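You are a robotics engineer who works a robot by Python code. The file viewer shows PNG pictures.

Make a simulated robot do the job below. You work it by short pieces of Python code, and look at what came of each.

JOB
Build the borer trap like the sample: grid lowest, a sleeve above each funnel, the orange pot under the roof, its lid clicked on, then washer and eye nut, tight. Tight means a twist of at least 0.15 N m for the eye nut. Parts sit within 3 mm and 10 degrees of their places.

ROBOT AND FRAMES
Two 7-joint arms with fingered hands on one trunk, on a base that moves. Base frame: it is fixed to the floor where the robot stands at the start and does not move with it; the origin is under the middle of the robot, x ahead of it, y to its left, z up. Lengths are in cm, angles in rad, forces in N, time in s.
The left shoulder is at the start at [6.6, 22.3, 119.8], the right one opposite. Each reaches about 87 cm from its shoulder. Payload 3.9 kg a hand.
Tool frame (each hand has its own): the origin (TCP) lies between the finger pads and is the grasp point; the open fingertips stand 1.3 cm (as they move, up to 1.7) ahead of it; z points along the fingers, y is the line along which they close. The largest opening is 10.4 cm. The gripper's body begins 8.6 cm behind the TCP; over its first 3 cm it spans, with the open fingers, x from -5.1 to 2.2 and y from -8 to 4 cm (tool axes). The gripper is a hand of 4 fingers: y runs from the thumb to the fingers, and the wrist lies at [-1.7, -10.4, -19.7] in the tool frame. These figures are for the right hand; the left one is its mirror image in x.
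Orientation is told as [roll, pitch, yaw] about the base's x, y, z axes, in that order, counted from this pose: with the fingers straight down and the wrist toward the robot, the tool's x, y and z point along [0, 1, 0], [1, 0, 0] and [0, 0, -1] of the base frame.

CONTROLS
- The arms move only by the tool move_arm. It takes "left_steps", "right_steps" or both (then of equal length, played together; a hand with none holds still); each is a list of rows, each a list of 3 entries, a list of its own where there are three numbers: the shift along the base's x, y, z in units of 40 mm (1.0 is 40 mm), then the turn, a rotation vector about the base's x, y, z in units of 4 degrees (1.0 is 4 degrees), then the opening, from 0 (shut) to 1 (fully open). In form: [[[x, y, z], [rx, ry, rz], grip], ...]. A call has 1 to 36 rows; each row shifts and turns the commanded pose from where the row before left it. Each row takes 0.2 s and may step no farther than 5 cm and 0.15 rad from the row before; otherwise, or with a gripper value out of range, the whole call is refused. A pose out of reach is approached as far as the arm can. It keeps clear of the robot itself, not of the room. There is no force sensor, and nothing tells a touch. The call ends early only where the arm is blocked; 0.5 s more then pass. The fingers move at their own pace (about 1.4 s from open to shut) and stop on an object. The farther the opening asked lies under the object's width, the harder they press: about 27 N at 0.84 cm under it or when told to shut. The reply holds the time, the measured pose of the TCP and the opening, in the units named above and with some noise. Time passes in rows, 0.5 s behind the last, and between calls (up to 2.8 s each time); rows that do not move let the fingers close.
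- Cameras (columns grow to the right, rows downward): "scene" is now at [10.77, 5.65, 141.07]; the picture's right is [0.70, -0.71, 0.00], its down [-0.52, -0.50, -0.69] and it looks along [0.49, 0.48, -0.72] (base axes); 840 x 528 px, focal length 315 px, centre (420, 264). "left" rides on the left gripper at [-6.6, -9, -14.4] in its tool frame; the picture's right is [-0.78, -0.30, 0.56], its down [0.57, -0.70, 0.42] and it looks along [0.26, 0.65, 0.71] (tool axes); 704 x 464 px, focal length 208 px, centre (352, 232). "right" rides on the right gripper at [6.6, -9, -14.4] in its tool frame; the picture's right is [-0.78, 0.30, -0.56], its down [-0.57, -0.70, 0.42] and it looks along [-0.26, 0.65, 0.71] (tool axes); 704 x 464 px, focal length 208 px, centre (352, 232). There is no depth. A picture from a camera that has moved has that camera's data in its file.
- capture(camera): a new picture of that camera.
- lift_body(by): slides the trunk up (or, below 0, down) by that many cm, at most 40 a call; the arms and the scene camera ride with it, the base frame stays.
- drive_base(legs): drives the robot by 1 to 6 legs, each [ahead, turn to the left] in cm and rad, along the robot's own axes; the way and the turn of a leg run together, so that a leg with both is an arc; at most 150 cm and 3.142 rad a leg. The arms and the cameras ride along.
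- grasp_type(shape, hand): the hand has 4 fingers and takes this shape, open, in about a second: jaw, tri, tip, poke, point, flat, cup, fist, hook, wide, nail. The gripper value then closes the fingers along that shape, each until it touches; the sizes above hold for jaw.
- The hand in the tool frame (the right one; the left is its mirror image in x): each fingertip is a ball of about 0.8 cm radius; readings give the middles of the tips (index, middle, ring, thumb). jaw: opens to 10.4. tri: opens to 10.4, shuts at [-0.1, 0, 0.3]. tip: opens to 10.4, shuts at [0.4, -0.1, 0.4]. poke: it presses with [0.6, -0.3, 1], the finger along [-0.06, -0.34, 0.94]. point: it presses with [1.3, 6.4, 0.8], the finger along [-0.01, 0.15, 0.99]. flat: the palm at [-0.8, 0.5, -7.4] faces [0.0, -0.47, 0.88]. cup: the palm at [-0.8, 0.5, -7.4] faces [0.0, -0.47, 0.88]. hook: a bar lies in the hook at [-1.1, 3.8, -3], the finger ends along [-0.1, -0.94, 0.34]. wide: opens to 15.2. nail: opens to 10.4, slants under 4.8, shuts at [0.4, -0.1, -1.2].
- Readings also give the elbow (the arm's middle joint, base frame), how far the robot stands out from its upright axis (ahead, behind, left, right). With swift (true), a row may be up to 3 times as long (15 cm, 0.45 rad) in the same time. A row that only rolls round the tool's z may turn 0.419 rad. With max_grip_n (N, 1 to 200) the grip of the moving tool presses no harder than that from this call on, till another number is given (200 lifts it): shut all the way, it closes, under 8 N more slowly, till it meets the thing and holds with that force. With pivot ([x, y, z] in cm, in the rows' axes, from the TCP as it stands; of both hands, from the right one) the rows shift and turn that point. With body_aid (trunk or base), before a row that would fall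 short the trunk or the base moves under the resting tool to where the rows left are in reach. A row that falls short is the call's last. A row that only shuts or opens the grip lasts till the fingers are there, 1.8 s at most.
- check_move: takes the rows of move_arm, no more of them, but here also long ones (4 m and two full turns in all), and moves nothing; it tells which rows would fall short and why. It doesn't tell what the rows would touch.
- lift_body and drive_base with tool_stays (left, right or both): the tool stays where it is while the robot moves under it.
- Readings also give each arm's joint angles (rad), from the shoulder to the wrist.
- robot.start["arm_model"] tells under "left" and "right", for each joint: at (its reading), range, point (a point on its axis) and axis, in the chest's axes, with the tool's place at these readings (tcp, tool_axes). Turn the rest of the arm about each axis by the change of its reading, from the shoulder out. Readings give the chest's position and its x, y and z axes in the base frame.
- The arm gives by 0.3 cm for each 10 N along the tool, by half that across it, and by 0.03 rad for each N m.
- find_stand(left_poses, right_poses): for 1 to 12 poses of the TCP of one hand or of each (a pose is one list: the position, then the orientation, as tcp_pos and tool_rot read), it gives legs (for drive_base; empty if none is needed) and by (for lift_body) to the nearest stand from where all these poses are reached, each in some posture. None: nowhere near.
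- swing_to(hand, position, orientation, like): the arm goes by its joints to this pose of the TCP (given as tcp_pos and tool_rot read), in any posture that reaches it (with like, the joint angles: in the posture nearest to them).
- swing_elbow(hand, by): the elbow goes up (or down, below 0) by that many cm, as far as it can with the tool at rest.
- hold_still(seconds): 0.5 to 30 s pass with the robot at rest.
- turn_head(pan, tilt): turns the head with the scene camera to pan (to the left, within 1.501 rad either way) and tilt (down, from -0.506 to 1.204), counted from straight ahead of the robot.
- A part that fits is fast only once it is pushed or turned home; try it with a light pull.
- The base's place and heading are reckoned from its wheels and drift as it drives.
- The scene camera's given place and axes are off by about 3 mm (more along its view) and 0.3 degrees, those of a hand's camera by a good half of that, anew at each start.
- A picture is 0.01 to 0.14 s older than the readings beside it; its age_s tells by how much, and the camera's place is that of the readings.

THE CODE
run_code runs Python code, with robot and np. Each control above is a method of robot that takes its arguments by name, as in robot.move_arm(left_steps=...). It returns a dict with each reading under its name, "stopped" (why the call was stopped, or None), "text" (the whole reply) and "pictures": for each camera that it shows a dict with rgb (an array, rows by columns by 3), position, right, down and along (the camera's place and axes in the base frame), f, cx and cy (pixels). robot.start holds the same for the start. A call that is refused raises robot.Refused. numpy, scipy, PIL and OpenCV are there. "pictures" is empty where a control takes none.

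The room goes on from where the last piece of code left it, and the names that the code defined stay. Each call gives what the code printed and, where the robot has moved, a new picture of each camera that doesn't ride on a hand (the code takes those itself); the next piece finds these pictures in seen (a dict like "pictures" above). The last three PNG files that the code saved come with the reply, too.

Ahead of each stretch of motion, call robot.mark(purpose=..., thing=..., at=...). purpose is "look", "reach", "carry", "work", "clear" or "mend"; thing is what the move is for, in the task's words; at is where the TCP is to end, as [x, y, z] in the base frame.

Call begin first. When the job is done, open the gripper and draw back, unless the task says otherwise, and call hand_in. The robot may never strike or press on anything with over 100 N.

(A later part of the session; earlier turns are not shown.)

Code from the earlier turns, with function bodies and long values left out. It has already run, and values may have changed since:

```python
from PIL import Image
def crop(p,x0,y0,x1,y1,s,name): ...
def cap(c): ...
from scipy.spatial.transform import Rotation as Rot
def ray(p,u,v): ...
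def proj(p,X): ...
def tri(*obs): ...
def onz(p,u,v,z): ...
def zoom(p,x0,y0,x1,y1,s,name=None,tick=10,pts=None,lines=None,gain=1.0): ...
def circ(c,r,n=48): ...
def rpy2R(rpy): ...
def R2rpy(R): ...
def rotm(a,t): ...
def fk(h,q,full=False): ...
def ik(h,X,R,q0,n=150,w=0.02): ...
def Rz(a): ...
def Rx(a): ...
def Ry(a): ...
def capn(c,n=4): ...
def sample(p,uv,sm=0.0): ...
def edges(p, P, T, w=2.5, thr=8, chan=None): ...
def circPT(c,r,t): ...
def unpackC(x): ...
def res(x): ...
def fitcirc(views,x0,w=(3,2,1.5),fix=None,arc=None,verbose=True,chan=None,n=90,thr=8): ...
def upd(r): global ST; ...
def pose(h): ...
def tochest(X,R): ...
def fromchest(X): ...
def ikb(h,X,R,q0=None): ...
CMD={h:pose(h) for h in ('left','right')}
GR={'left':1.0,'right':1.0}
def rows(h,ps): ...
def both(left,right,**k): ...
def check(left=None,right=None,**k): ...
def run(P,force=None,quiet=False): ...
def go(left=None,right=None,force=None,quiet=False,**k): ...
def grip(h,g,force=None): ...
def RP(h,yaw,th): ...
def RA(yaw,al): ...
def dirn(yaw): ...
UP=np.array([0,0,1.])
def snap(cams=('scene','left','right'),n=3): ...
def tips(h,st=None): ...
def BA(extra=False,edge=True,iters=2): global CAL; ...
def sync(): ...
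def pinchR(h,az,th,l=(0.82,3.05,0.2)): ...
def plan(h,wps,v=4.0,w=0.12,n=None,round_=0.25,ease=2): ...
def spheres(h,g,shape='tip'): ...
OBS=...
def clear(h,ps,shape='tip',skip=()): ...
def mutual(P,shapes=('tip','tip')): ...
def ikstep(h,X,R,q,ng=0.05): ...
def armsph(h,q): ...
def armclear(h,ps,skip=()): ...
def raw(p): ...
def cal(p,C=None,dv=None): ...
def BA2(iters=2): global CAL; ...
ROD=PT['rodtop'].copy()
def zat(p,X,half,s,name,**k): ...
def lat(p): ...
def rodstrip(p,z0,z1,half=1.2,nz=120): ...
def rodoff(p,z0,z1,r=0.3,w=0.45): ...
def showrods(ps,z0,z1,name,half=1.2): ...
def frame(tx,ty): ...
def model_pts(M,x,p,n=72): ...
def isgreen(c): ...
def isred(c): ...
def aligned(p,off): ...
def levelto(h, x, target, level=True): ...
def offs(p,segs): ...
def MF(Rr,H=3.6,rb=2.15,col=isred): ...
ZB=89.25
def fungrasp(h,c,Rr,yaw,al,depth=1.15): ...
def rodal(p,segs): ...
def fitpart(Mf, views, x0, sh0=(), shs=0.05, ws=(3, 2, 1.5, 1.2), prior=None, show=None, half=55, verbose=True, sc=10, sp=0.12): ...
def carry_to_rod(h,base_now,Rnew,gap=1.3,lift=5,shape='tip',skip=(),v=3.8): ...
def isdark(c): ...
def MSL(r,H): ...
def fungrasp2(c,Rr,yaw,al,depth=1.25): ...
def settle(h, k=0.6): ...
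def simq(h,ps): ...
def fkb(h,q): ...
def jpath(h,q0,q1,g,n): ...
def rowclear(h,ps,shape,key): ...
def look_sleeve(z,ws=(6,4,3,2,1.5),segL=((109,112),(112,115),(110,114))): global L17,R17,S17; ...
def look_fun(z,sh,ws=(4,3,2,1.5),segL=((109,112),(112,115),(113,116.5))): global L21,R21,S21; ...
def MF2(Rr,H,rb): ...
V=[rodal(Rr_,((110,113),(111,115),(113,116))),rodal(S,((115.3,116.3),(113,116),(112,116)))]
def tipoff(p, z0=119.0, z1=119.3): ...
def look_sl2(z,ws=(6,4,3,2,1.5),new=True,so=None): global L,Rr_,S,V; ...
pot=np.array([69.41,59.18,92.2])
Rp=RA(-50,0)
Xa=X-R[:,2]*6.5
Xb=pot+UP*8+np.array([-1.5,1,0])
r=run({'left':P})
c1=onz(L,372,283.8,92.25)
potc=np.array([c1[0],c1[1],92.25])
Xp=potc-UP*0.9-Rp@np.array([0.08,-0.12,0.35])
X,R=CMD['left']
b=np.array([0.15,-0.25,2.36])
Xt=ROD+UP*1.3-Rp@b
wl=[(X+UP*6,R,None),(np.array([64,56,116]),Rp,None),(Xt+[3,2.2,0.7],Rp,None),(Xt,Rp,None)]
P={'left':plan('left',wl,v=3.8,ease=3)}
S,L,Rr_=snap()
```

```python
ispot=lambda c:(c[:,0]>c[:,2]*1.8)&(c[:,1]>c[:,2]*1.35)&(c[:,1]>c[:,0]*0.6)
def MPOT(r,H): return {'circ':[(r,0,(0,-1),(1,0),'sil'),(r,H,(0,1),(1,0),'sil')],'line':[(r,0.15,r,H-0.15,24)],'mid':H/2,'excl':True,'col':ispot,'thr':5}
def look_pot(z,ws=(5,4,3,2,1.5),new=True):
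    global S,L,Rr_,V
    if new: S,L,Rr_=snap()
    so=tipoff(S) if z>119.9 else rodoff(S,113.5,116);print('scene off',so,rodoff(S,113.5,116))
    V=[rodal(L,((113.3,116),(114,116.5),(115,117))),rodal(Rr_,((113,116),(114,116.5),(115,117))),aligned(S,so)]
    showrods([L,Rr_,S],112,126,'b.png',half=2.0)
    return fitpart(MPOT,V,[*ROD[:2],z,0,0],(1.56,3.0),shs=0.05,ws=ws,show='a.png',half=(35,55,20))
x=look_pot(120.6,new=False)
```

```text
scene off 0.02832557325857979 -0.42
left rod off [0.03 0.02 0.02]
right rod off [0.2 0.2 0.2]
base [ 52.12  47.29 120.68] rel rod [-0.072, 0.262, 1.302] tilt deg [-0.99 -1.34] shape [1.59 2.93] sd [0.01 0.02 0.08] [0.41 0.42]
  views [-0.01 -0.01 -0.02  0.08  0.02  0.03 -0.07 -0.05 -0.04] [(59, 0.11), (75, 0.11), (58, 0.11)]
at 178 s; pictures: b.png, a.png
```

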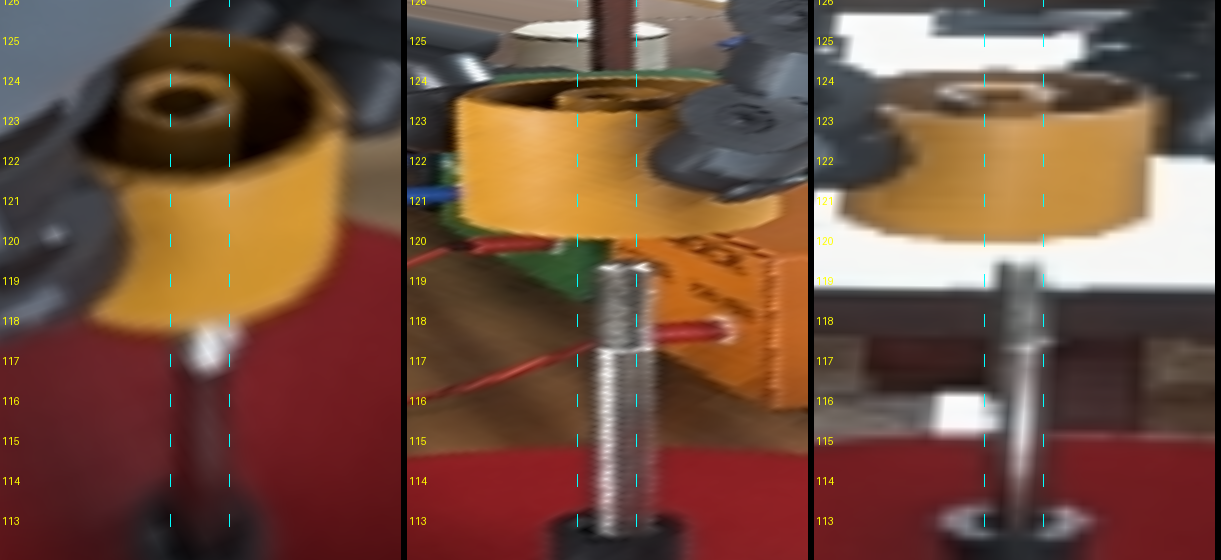

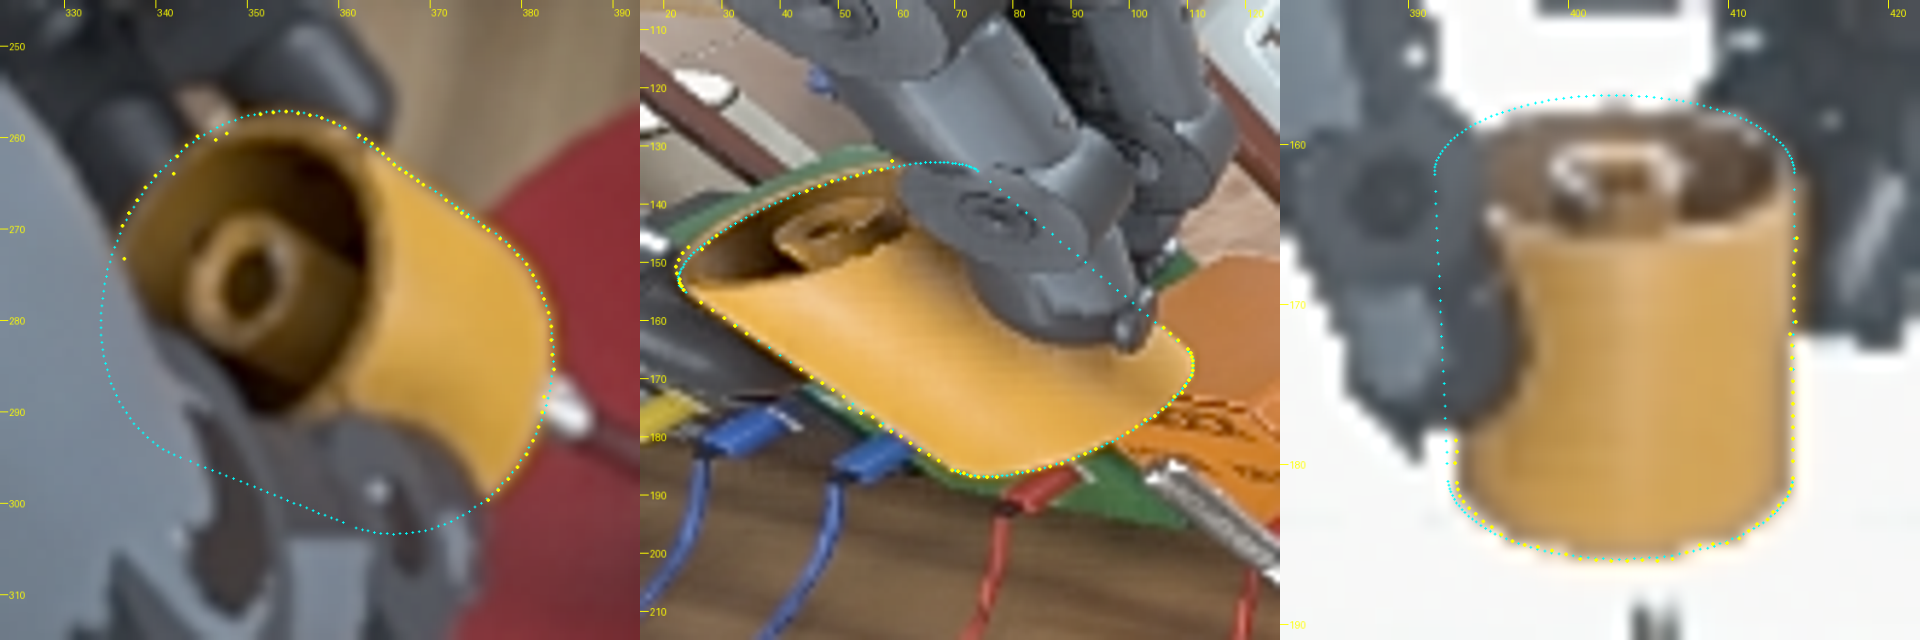

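```python
sync();Xn,Rn=levelto('left',x,ROD+UP*0.4+np.array([0,-0.02,0]))
go(left=[(Xn,Rn,None)],n=4)
def look_pot(z,ws=(5,4,3,2,1.5),new=True,so=0.07):
    global S,L,Rr_,V
    if new: S,L,Rr_=snap()
    V=[rodal(L,((113.3,116),(114,116.5),(115,117))),rodal(Rr_,((113,116),(114,116.5),(115,117))),aligned(S,so)]
    showrods([L,Rr_,S],112,126,'b.png',half=2.0)
    return fitpart(MPOT,V,[*ROD[:2],z,0,0],(1.59,2.95),shs=0.03,ws=ws,show='a.png',half=(35,55,20))
x=look_pot(119.8)
```

```text
left X [ 52.52  46.69 122.12] err [-0.07 -0.14  0.06] rot err deg [ 0.18 -0.05 -0.06] w 2.07 
 tips [[-0.82, 1.74, 0.48], [1.12, 1.73, 0.44], [3.05, -0.56, -6.44], [0.08, -2.37, 0.33]] q [1.286, 0.724, -0.511, 1.798, 1.381, -1.632, 0.328] elbow [24.02, 71.19, 119.1]
left rod off [0.1  0.11 0.1 ]
right rod off [0.2  0.2  0.19]
base [ 52.26  46.9  119.87] rel rod [0.067, -0.132, 0.492] tilt deg [0.58 0.16] shape [1.6  2.93] sd [0.01 0.01 0.08] [0.46 0.39]
  views [-0.14 -0.08  0.05  0.15  0.03 -0.01 -0.01 -0.03 -0.09] [(59, 0.08), (61, 0.12), (54, 0.04)]
at 179 s; pictures: scene, b.png, a.png
```

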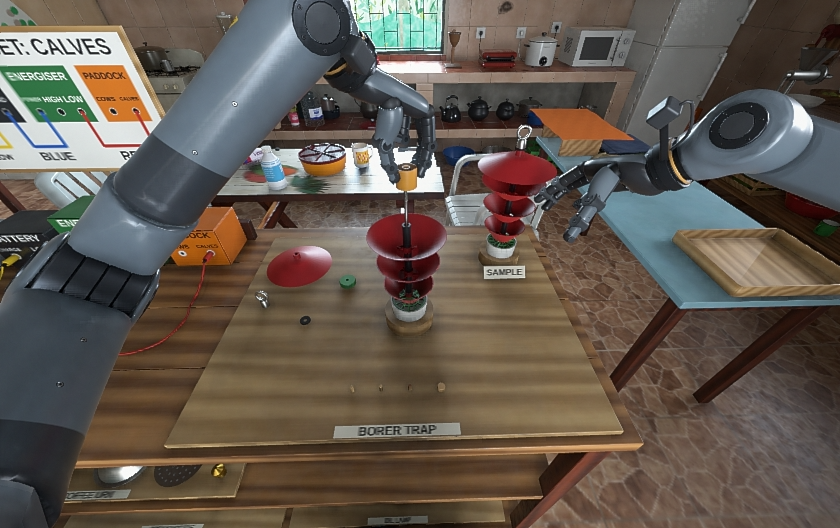

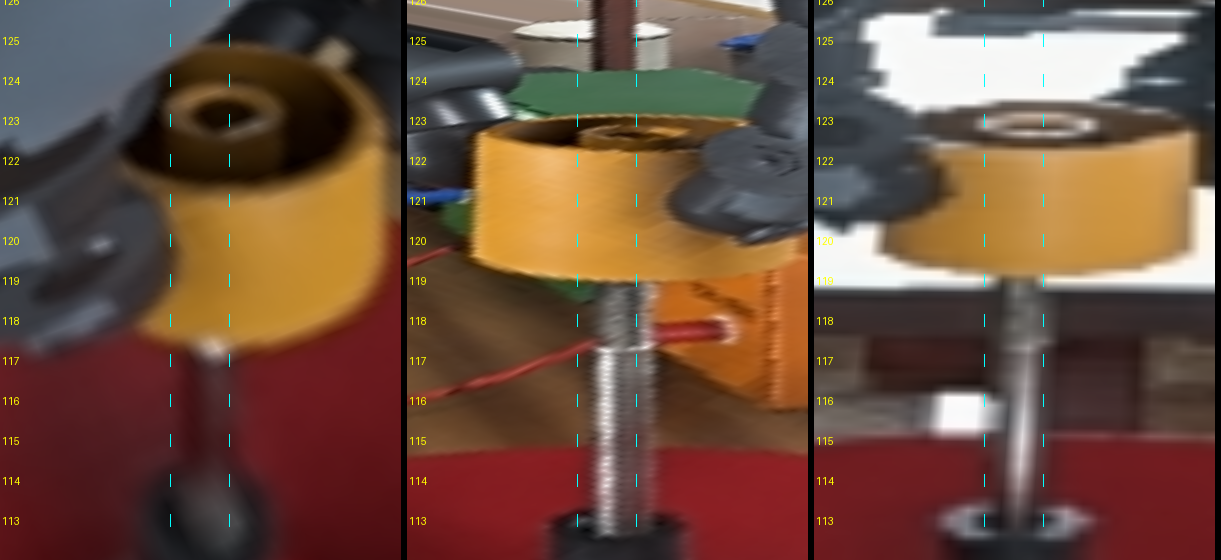

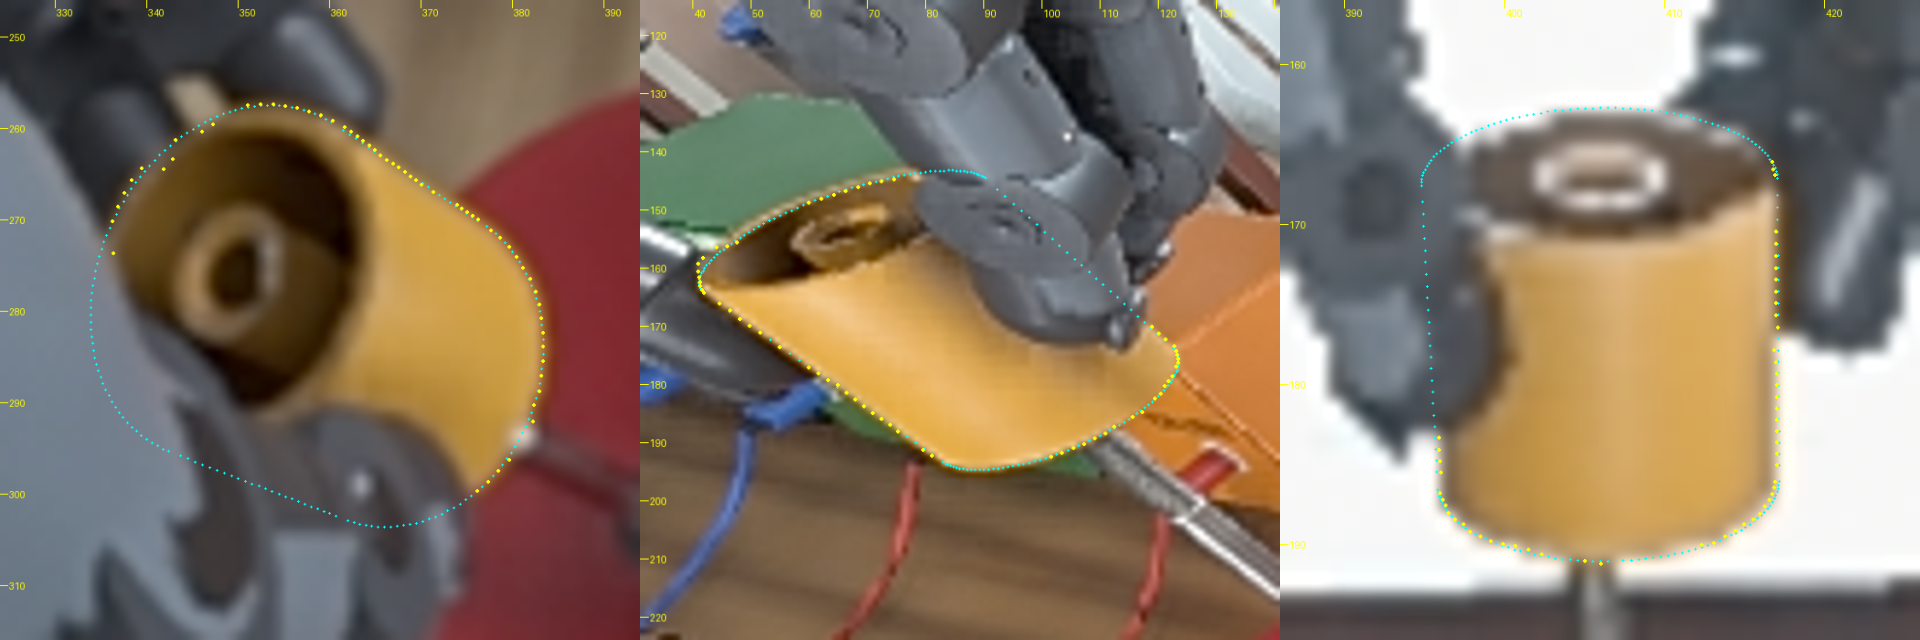

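```python
sync();X,R=CMD['left']
d=np.array([-0.07,0.13,0])
go(left=[(X+d-UP*0.1,R,None),(X+d-UP*2.0,R,None)],v=0.45,ease=1)
x=look_pot(117.9)
```

```text
left X [ 52.36  46.89 120.03] err [-0.09  0.07 -0.09] rot err deg [0.07 0.09 0.  ] w 2.04 
 tips [[-0.82, 1.74, 0.48], [1.12, 1.73, 0.44], [3.05, -0.56, -6.44], [-0.04, -2.34, 0.23]] q [1.234, 0.735, -0.52, 1.843, 1.358, -1.607, 0.33] elbow [23.38, 71.81, 118.25]
left rod off [-0.19 -0.19 -0.19]
right rod off [0.2  0.2  0.19]
base [ 52.08  46.68 117.87] rel rod [-0.112, -0.346, -1.507] tilt deg [-0.23 -0.34] shape [1.58 2.93] sd [0.03 0.02 0.09] [0.83 0.45]
  views [-0.07 -0.02  0.04  0.07 -0.04 -0.04  0.   -0.   -0.  ] [(66, 0.07), (40, 0.19), (33, 0.75)]
at 181 s; pictures: scene, b.png, a.png
```

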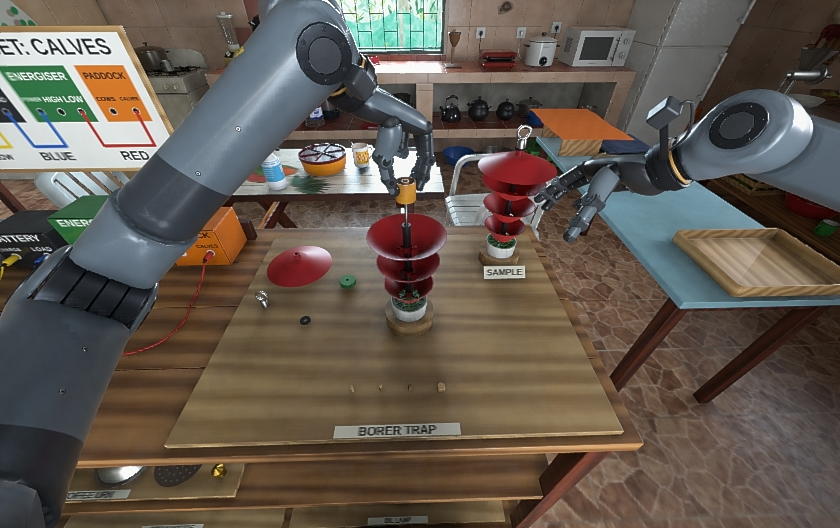

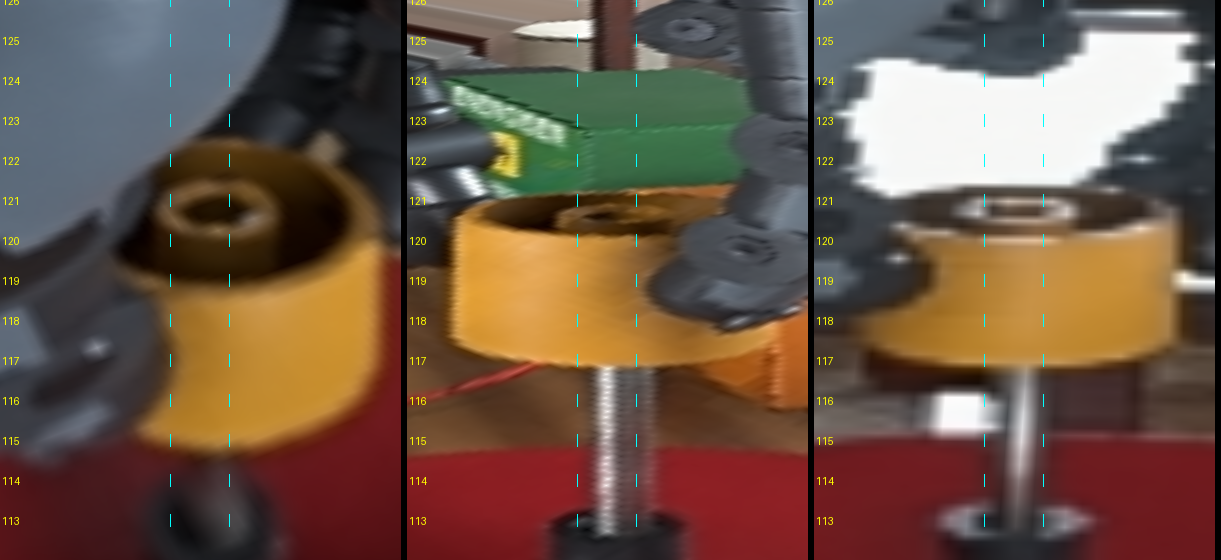

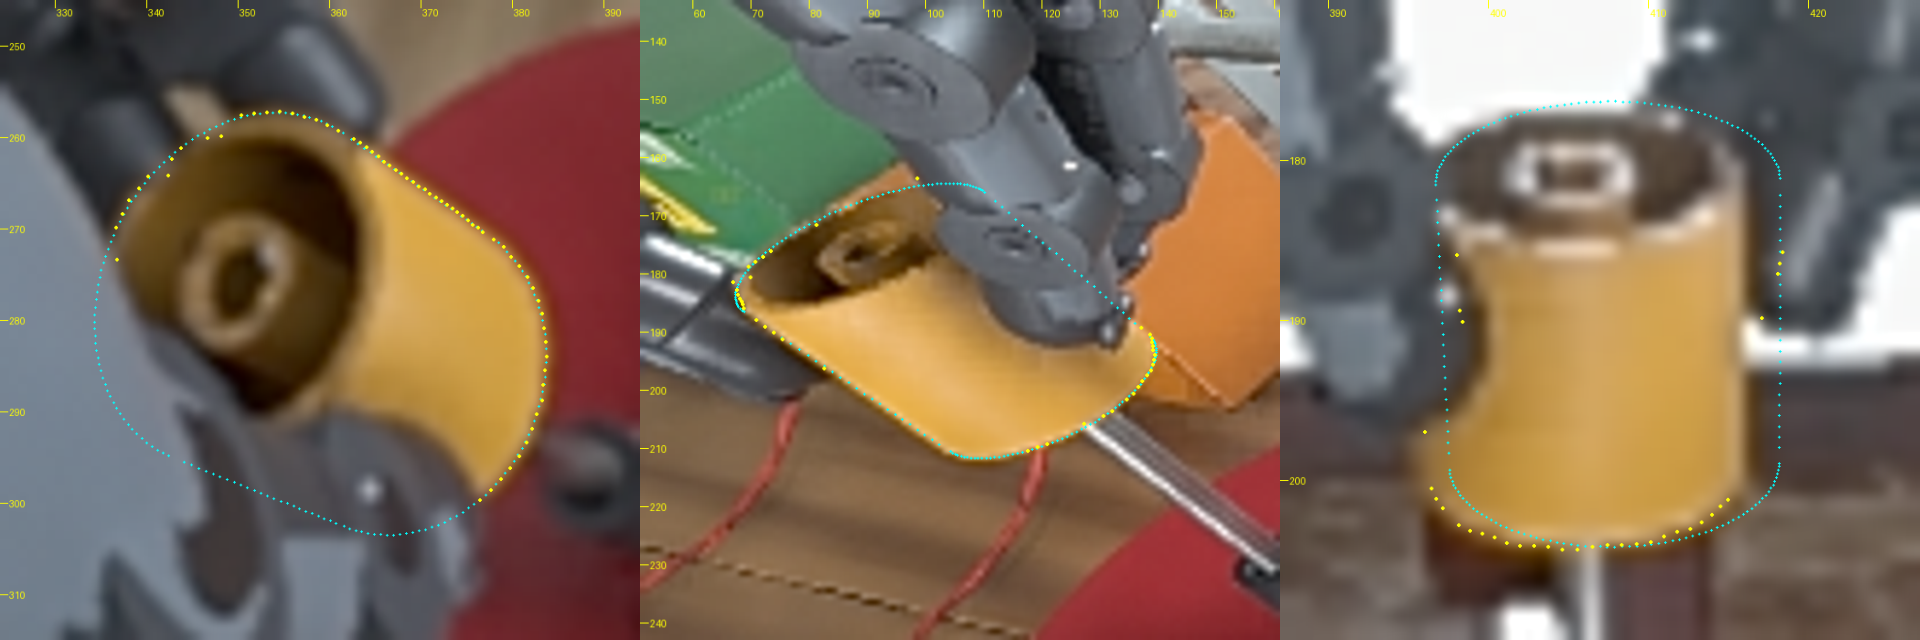

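```python
sync();X,R=CMD['left']
Xt=X+np.array([0.07,-0.02,-4.95])
robot.mark(purpose='carry',thing='orange pot',at=Xt.tolist())
go(left=[(Xt,R,None)],v=1.5,ease=2)
S,L,Rr_=snap()
showrods([L,Rr_,S],108,122,'b.png',half=2.0)
OBS['pot']=(ROD[0],ROD[1],1.6,112.8,115.8)
lid=np.array([58.31,64.31,90.25])
sync();X,R=CMD['left']
GR0=dict(GR);GR['left']=0.55
wl=[(X+UP*3.8,R,None),(np.array([56,54,118]),Rp,None),(np.array([58.3,63.5,106]),Rp,None),(lid+UP*4,Rp,None)]
P=plan('left',wl,v=3.8)
clear('left',P,'tri');rowclear('left',P,'tri','f3');rowclear('left',P,'tri','rod');armclear('left',P)
GR.update(GR0)
```

```text
left X [ 52.54  46.87 115.28] err [0.11 0.   0.2 ] rot err deg [-0.07 -0.09 -0.  ] w 2.04 
 tips [[-0.82, 1.74, 0.48], [1.12, 1.73, 0.44], [3.05, -0.56, -6.44], [-0.04, -2.34, 0.23]] q [1.138, 0.754, -0.567, 1.904, 1.304, -1.527, 0.326] elbow [21.93, 73.2, 115.38]
left clearance {'pot': (0.9, 0.0, 7.0), 'rod': (2.1, 0.0, 7.0), 'lid': (2.8, 11.0, 0.0), 'sl3': (3.5, 0.0, 7.0), 'f3': (3.6, 4.0, 0.0), 'board': (3.7, 11.0, 0.0), 'roof2': (5.9, 11.0, 7.0)}
f3 [4.3 6.6 6.3 5.2 3.6 4.1 6.  7.5 7.9 8.6 8.9 9. ]
rod [ 2.1  2.2  3.6  6.3  7.9  9.7 12.  13.8 14.4 14.7 14.8 14.9]
left arm clearance {'f3': (7.9, 11.0, 7.0)} q [ 0.82  0.84 -0.63  1.54  1.3  -1.15 -0.26] margin 0.44 elbow [ 15.95  75.42 109.16]
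at 182 s; pictures: scene, b.png
```

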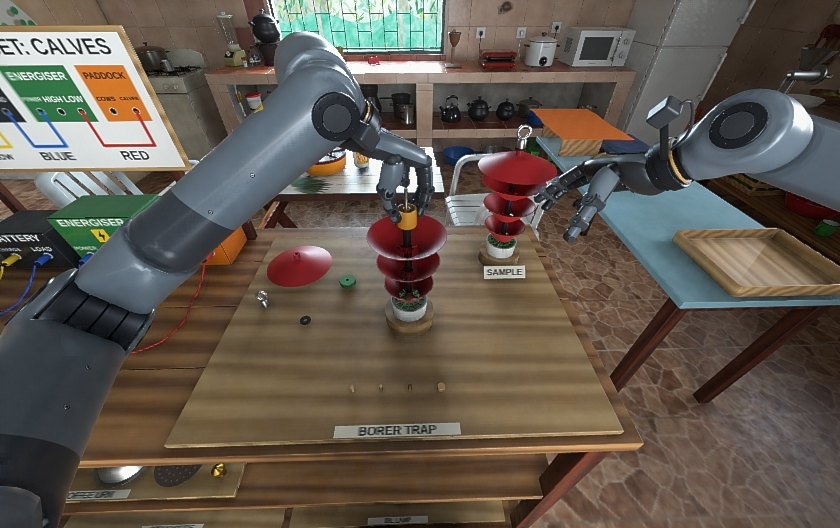

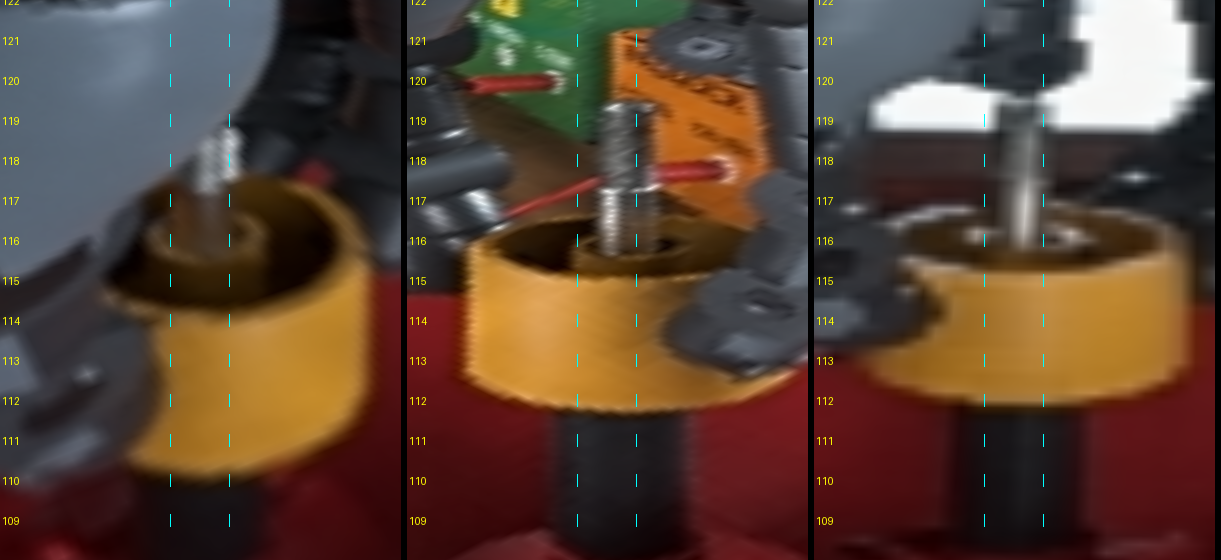

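```python
robot.mark(purpose='clear',thing='orange pot',at=(X+UP*3.8).tolist())
grip('left',0.55)
P=plan('left',wl,v=3.8)
robot.mark(purpose='reach',thing='lid',at=(lid+UP*0.3).tolist())
run({'left':P})
S,L,Rr_=snap()
zat(L,lid,60,8,'a.png',pts=[lid,lid-UP*1]+list(tips('left')),lines=[circ(lid,1.9),circ(lid-UP,1.9)])
showrods([Rr_,S],108,122,'b.png',half=2.5)
Image.fromarray(L['rgb']).resize((1408,928),Image.BICUBIC).save('c.png')
```

```text
left X [ 52.55  46.87 115.25] err [ 0.01  0.   -0.03] rot err deg [ 0.03  0.05 -0.  ] w 5.72 
 tips [[-1.04, 3.61, 0.41], [1.12, 3.6, 0.38], [3.01, -0.72, -5.38], [0.03, -3.8, 0.29]] q [1.138, 0.754, -0.567, 1.902, 1.304, -1.527, 0.325] elbow [21.93, 73.2, 115.38]
left X [58.27 64.14 94.15] err [-0.04 -0.17 -0.1 ] rot err deg [-0.3   0.28 -0.13] w 5.76 
 tips [[-1.04, 3.61, 0.41], [1.12, 3.6, 0.38], [3.01, -0.72, -5.38], [0.03, -3.8, 0.29]] q [0.792, 0.799, -0.579, 1.532, 1.262, -1.183, -0.279] elbow [15.85, 74.54, 108.36]
at 187 s; pictures: scene, a.png, b.png, c.png
```

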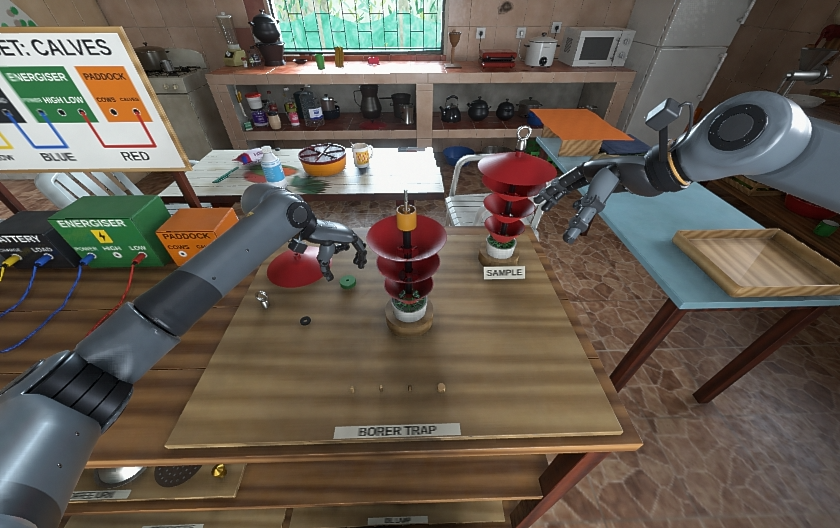

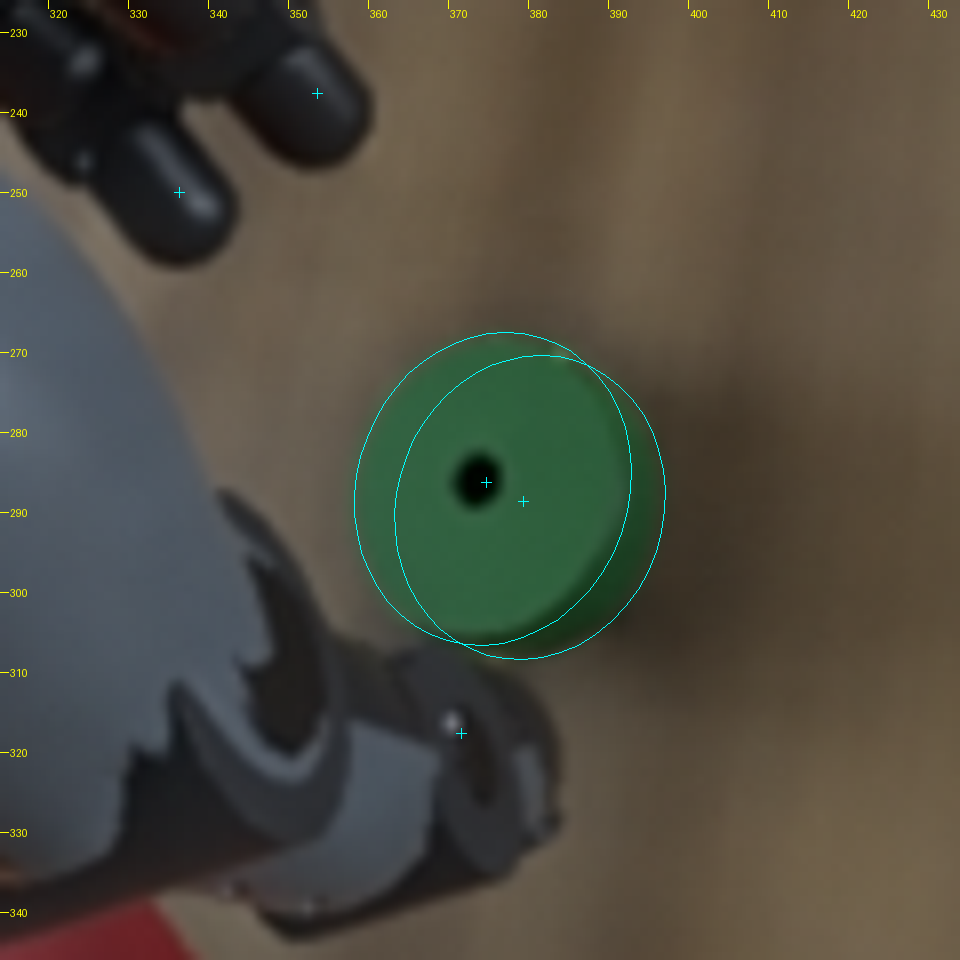

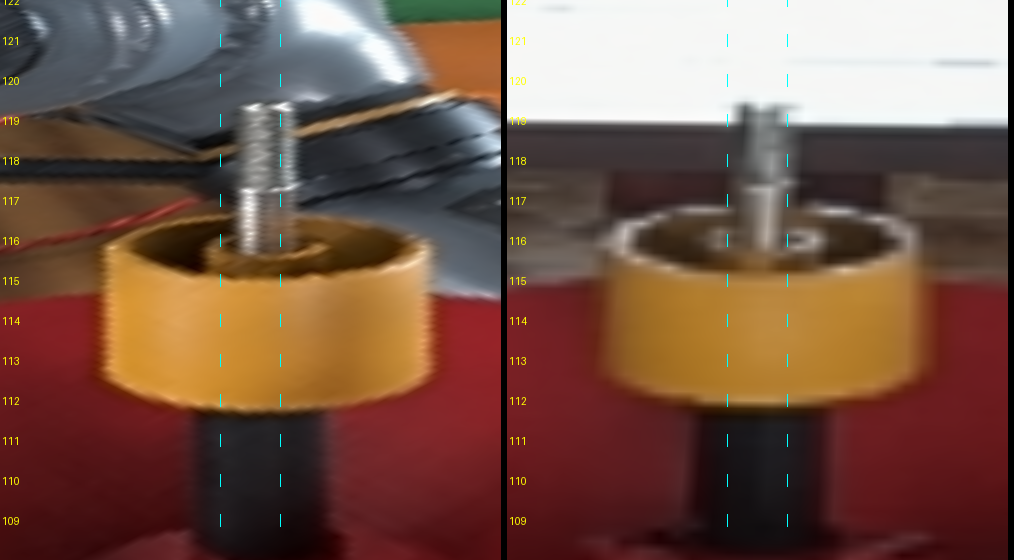

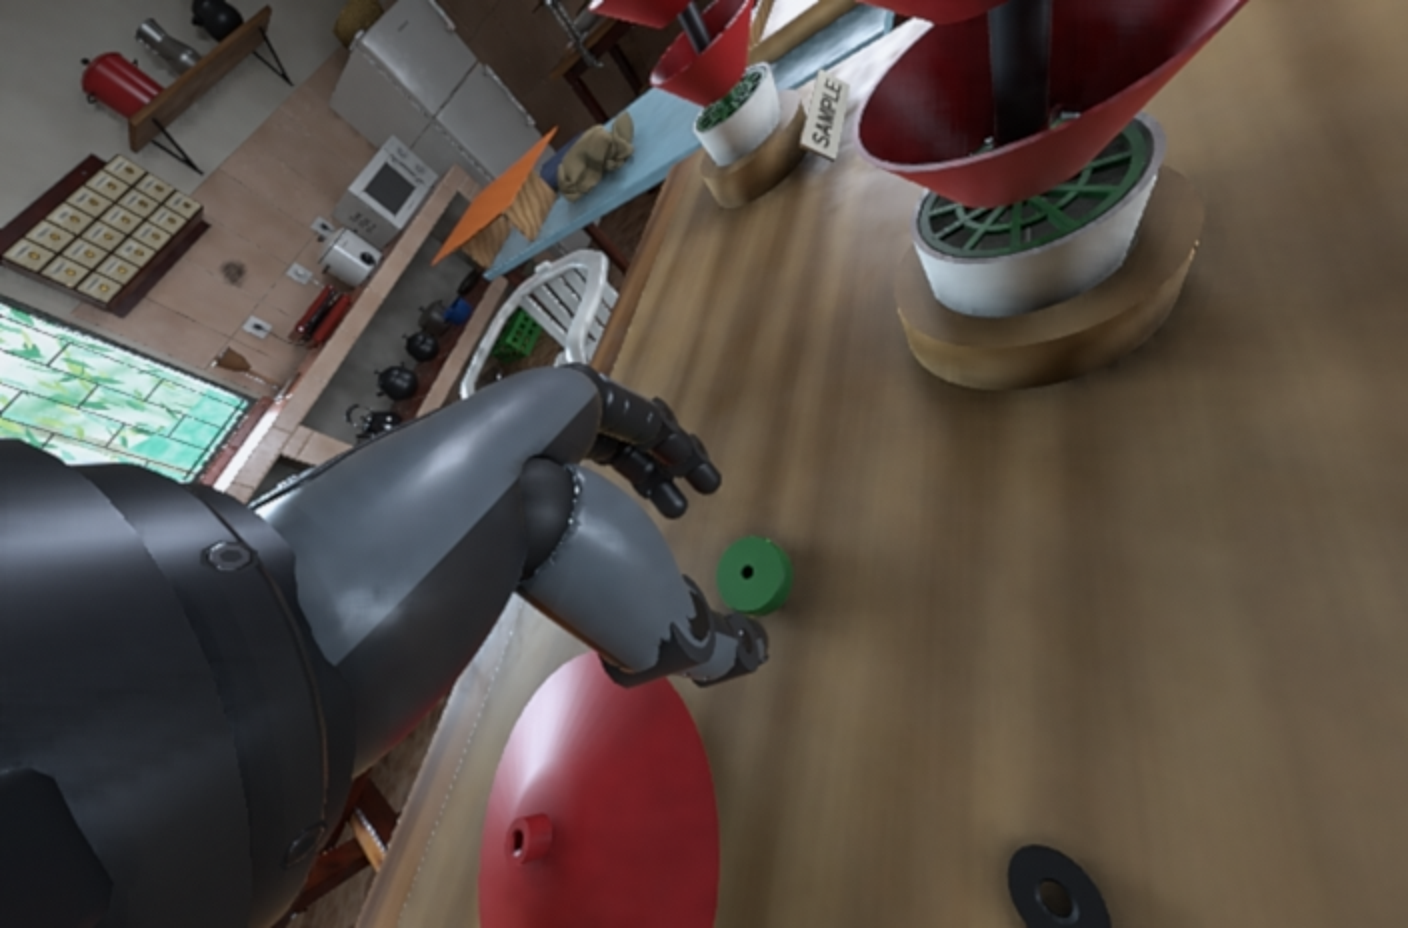

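```python
L_lid,S_lid=L,S
def MLID(r,H): return {'circ':[(r,0,(0,-1),(1,0),'sil'),(r,H,(0,1),(1,0),'sil')],'line':[(r,0.15,r,H-0.15,6)],'mid':H/2,'excl':True,'col':isgreen,'thr':4}
x=fitpart(MLID,[L,S],[58.33,64.35,ZB,0,0],(1.85,1.1),shs=0.2,ws=(3,2,1.5),show='a.png',half=(30,15),prior=(np.array([58.33,64.35,ZB,0,0]),np.array([1,1,0.03,0.002,0.002])))
print(tri((L,373.6,286.1),(S,347.5,280.2)))
zoom(L,480,400,580,464,9,'b.png');zoom(L,240,390,300,450,12,'c.png')
```

```text
base [58.37 64.27 89.25] rel rod [6.175, 17.237, -30.133] tilt deg [-0.   -0.01] shape [1.86 0.98] sd [0.06 0.04 0.03] [0.11 0.11]
  views [-0.01  0.08 -0.01  0.08  0.06  0.03] [(78, 0.12), (84, 0.14)]
(array([58.49, 64.37, 90.09]), [array([0.3, 0.4]), array([ 0.1, -0.1])])
at 187 s; pictures: a.png, b.png, c.png
```

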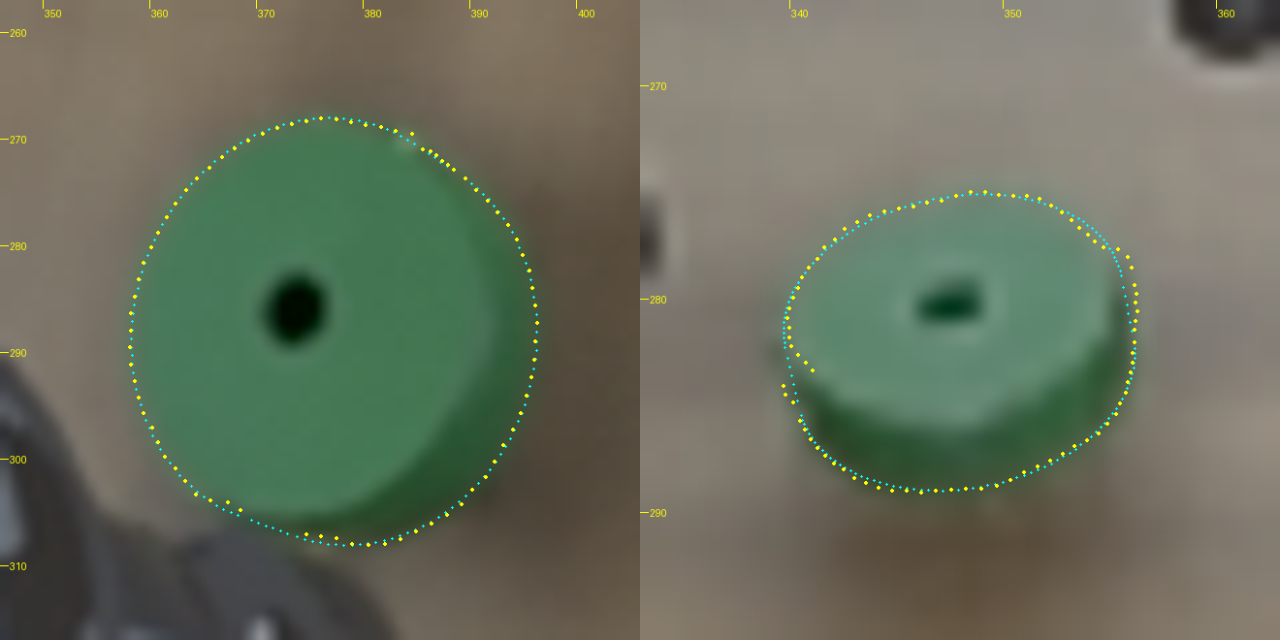

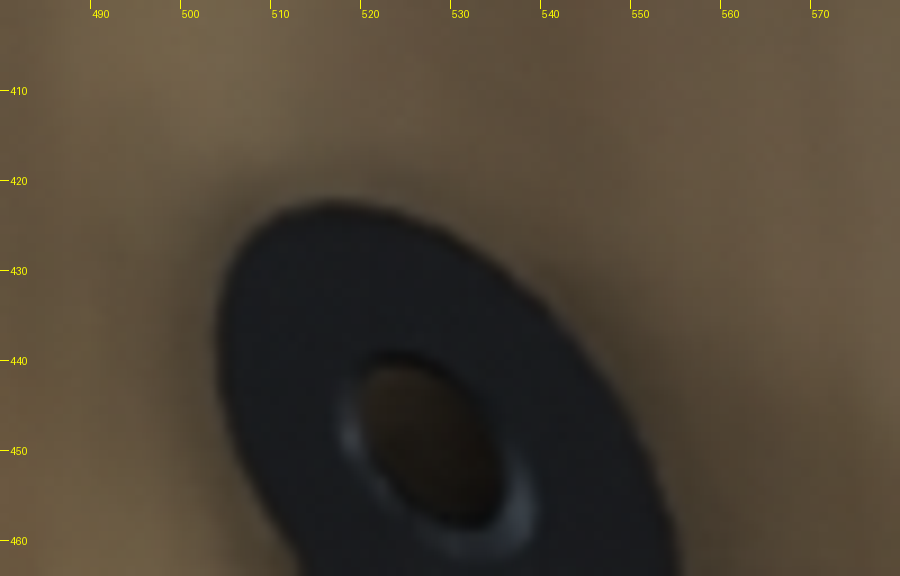

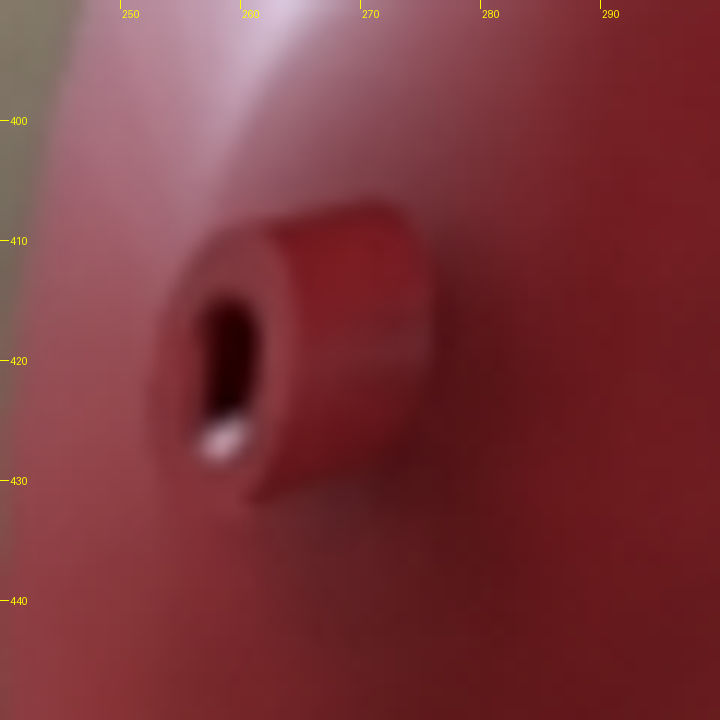

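```python
lid=np.array([58.38,64.34,90.23])
Rl=RA(-50,1.5)
sync()
Xl=np.array([lid[0],lid[1],ZB+1.3])-Rl@np.array([0.08,-0.15,0])
go(left=[(Xl,Rl,None)],v=1.3)
print(tips('left'))
S,L,Rr_=snap()
zat(L,lid,50,9,'a.png',pts=[lid]+list(tips('left')),lines=[circ(lid,1.86)])
zat(S,lid,25,18,'b.png',pts=[lid]+list(tips('left')))
```

```text
left X [58.4  64.27 90.58] err [-0.06  0.08  0.03] rot err deg [ 0.34  0.19 -0.19] w 5.76 
 tips [[-1.04, 3.61, 0.41], [1.12, 3.6, 0.38], [3.01, -0.72, -5.38], [0.03, -3.8, 0.29]] q [0.744, 0.773, -0.597, 1.506, 1.227, -1.107, -0.318] elbow [15.29, 74.5, 106.7]
[[60.77 61.35 90.24]
 [62.   63.12 90.28]
 [59.44 67.2  95.95]
 [55.31 66.47 90.21]]
at 188 s; pictures: scene, a.png, b.png
```

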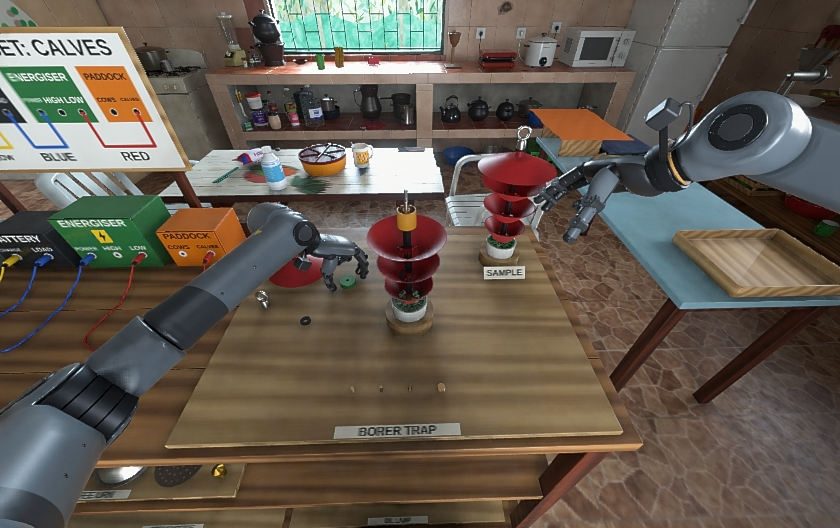

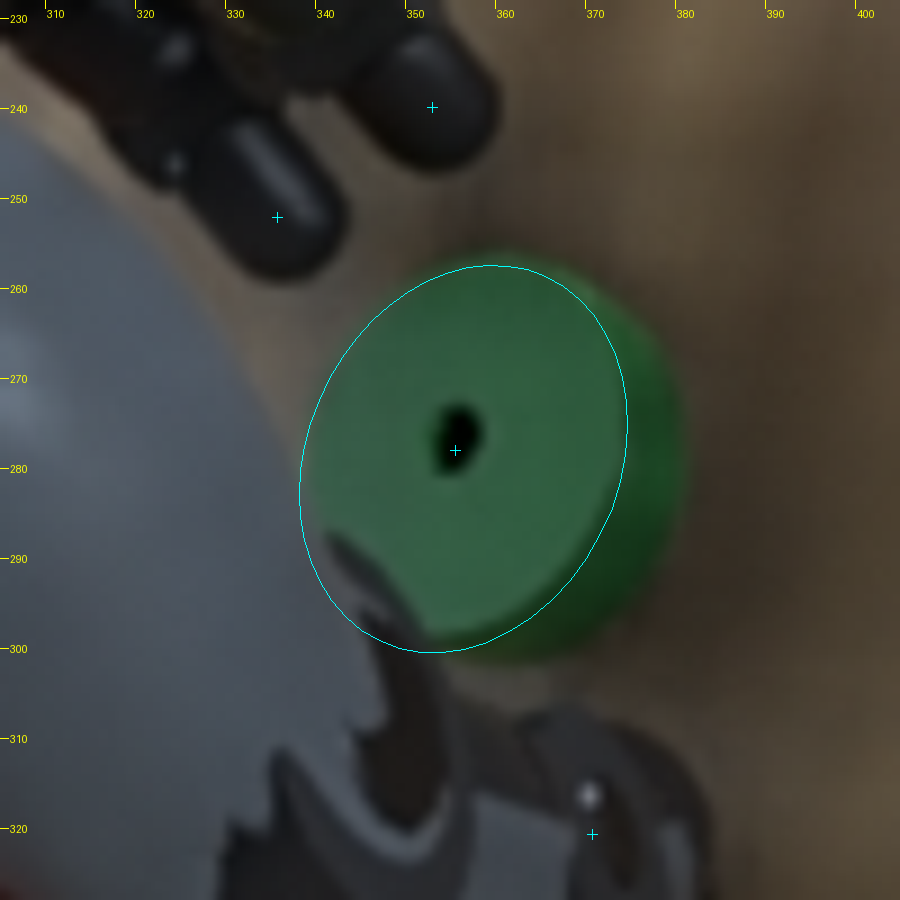

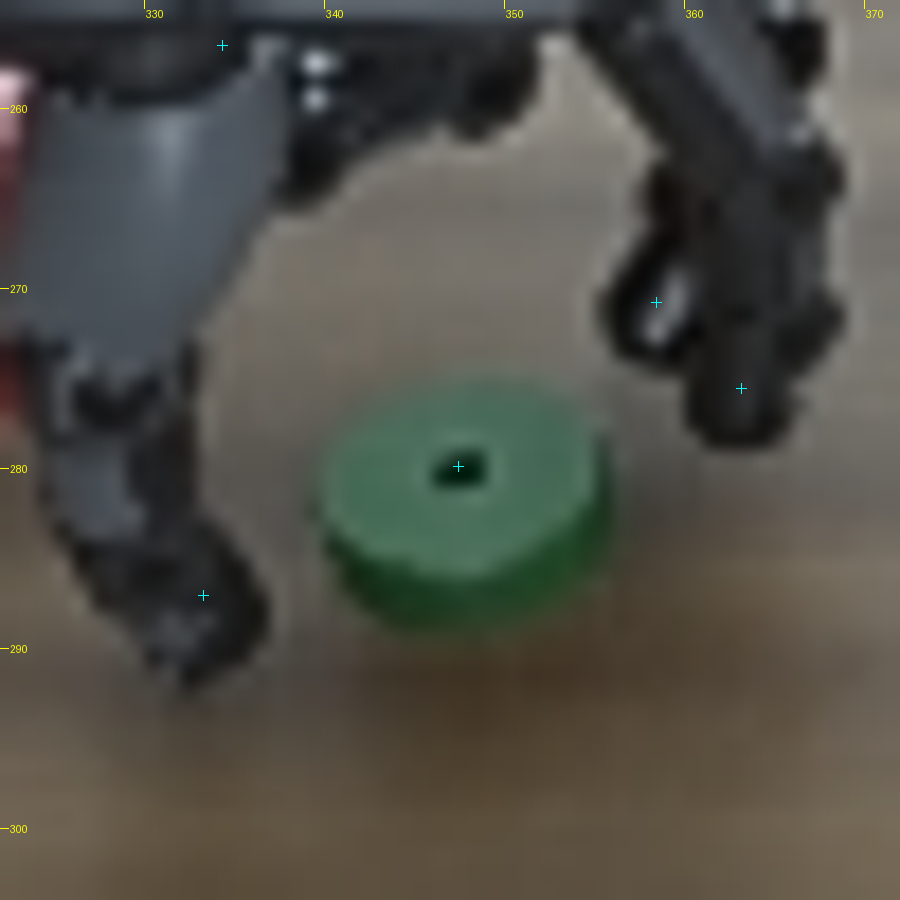

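```python
sync();X,R=CMD['left']
go(left=[(X+np.array([0.03,-0.03,-0.16]),R,None)],n=1)
grip('left',0.0,12)
print(tips('left'))
S,L,Rr_=snap()
zat(L,lid,50,9,'a.png',pts=[lid]+list(tips('left')),lines=[circ(lid,1.86)])
zat(S,lid,25,18,'b.png',pts=[lid]+list(tips('left')))
```

```text
left X [58.4  64.32 90.56] err [-0.03  0.08  0.14] rot err deg [-0.23 -0.12  0.05] w 5.76 
 tips [[-1.04, 3.61, 0.41], [1.12, 3.6, 0.38], [3.01, -0.72, -5.38], [0.03, -3.8, 0.29]] q [0.742, 0.773, -0.593, 1.503, 1.234, -1.105, -0.323] elbow [15.36, 74.33, 106.83]
left X [58.39 64.32 90.57] err [-0.04  0.08  0.15] rot err deg [-0.23 -0.12  0.05] w 2.8 
 tips [[-0.78, 1.96, 0.38], [1.1, 1.66, 0.45], [3.03, -0.69, -5.67], [-0.01, -2.71, 0.26]] q [0.742, 0.773, -0.593, 1.503, 1.234, -1.105, -0.323] elbow [15.36, 74.33, 106.83]
[[59.56 62.55 90.24]
 [60.39 64.27 90.16]
 [59.44 67.27 96.22]
 [56.17 65.86 90.25]]
at 190 s; pictures: scene, a.png, b.png
```

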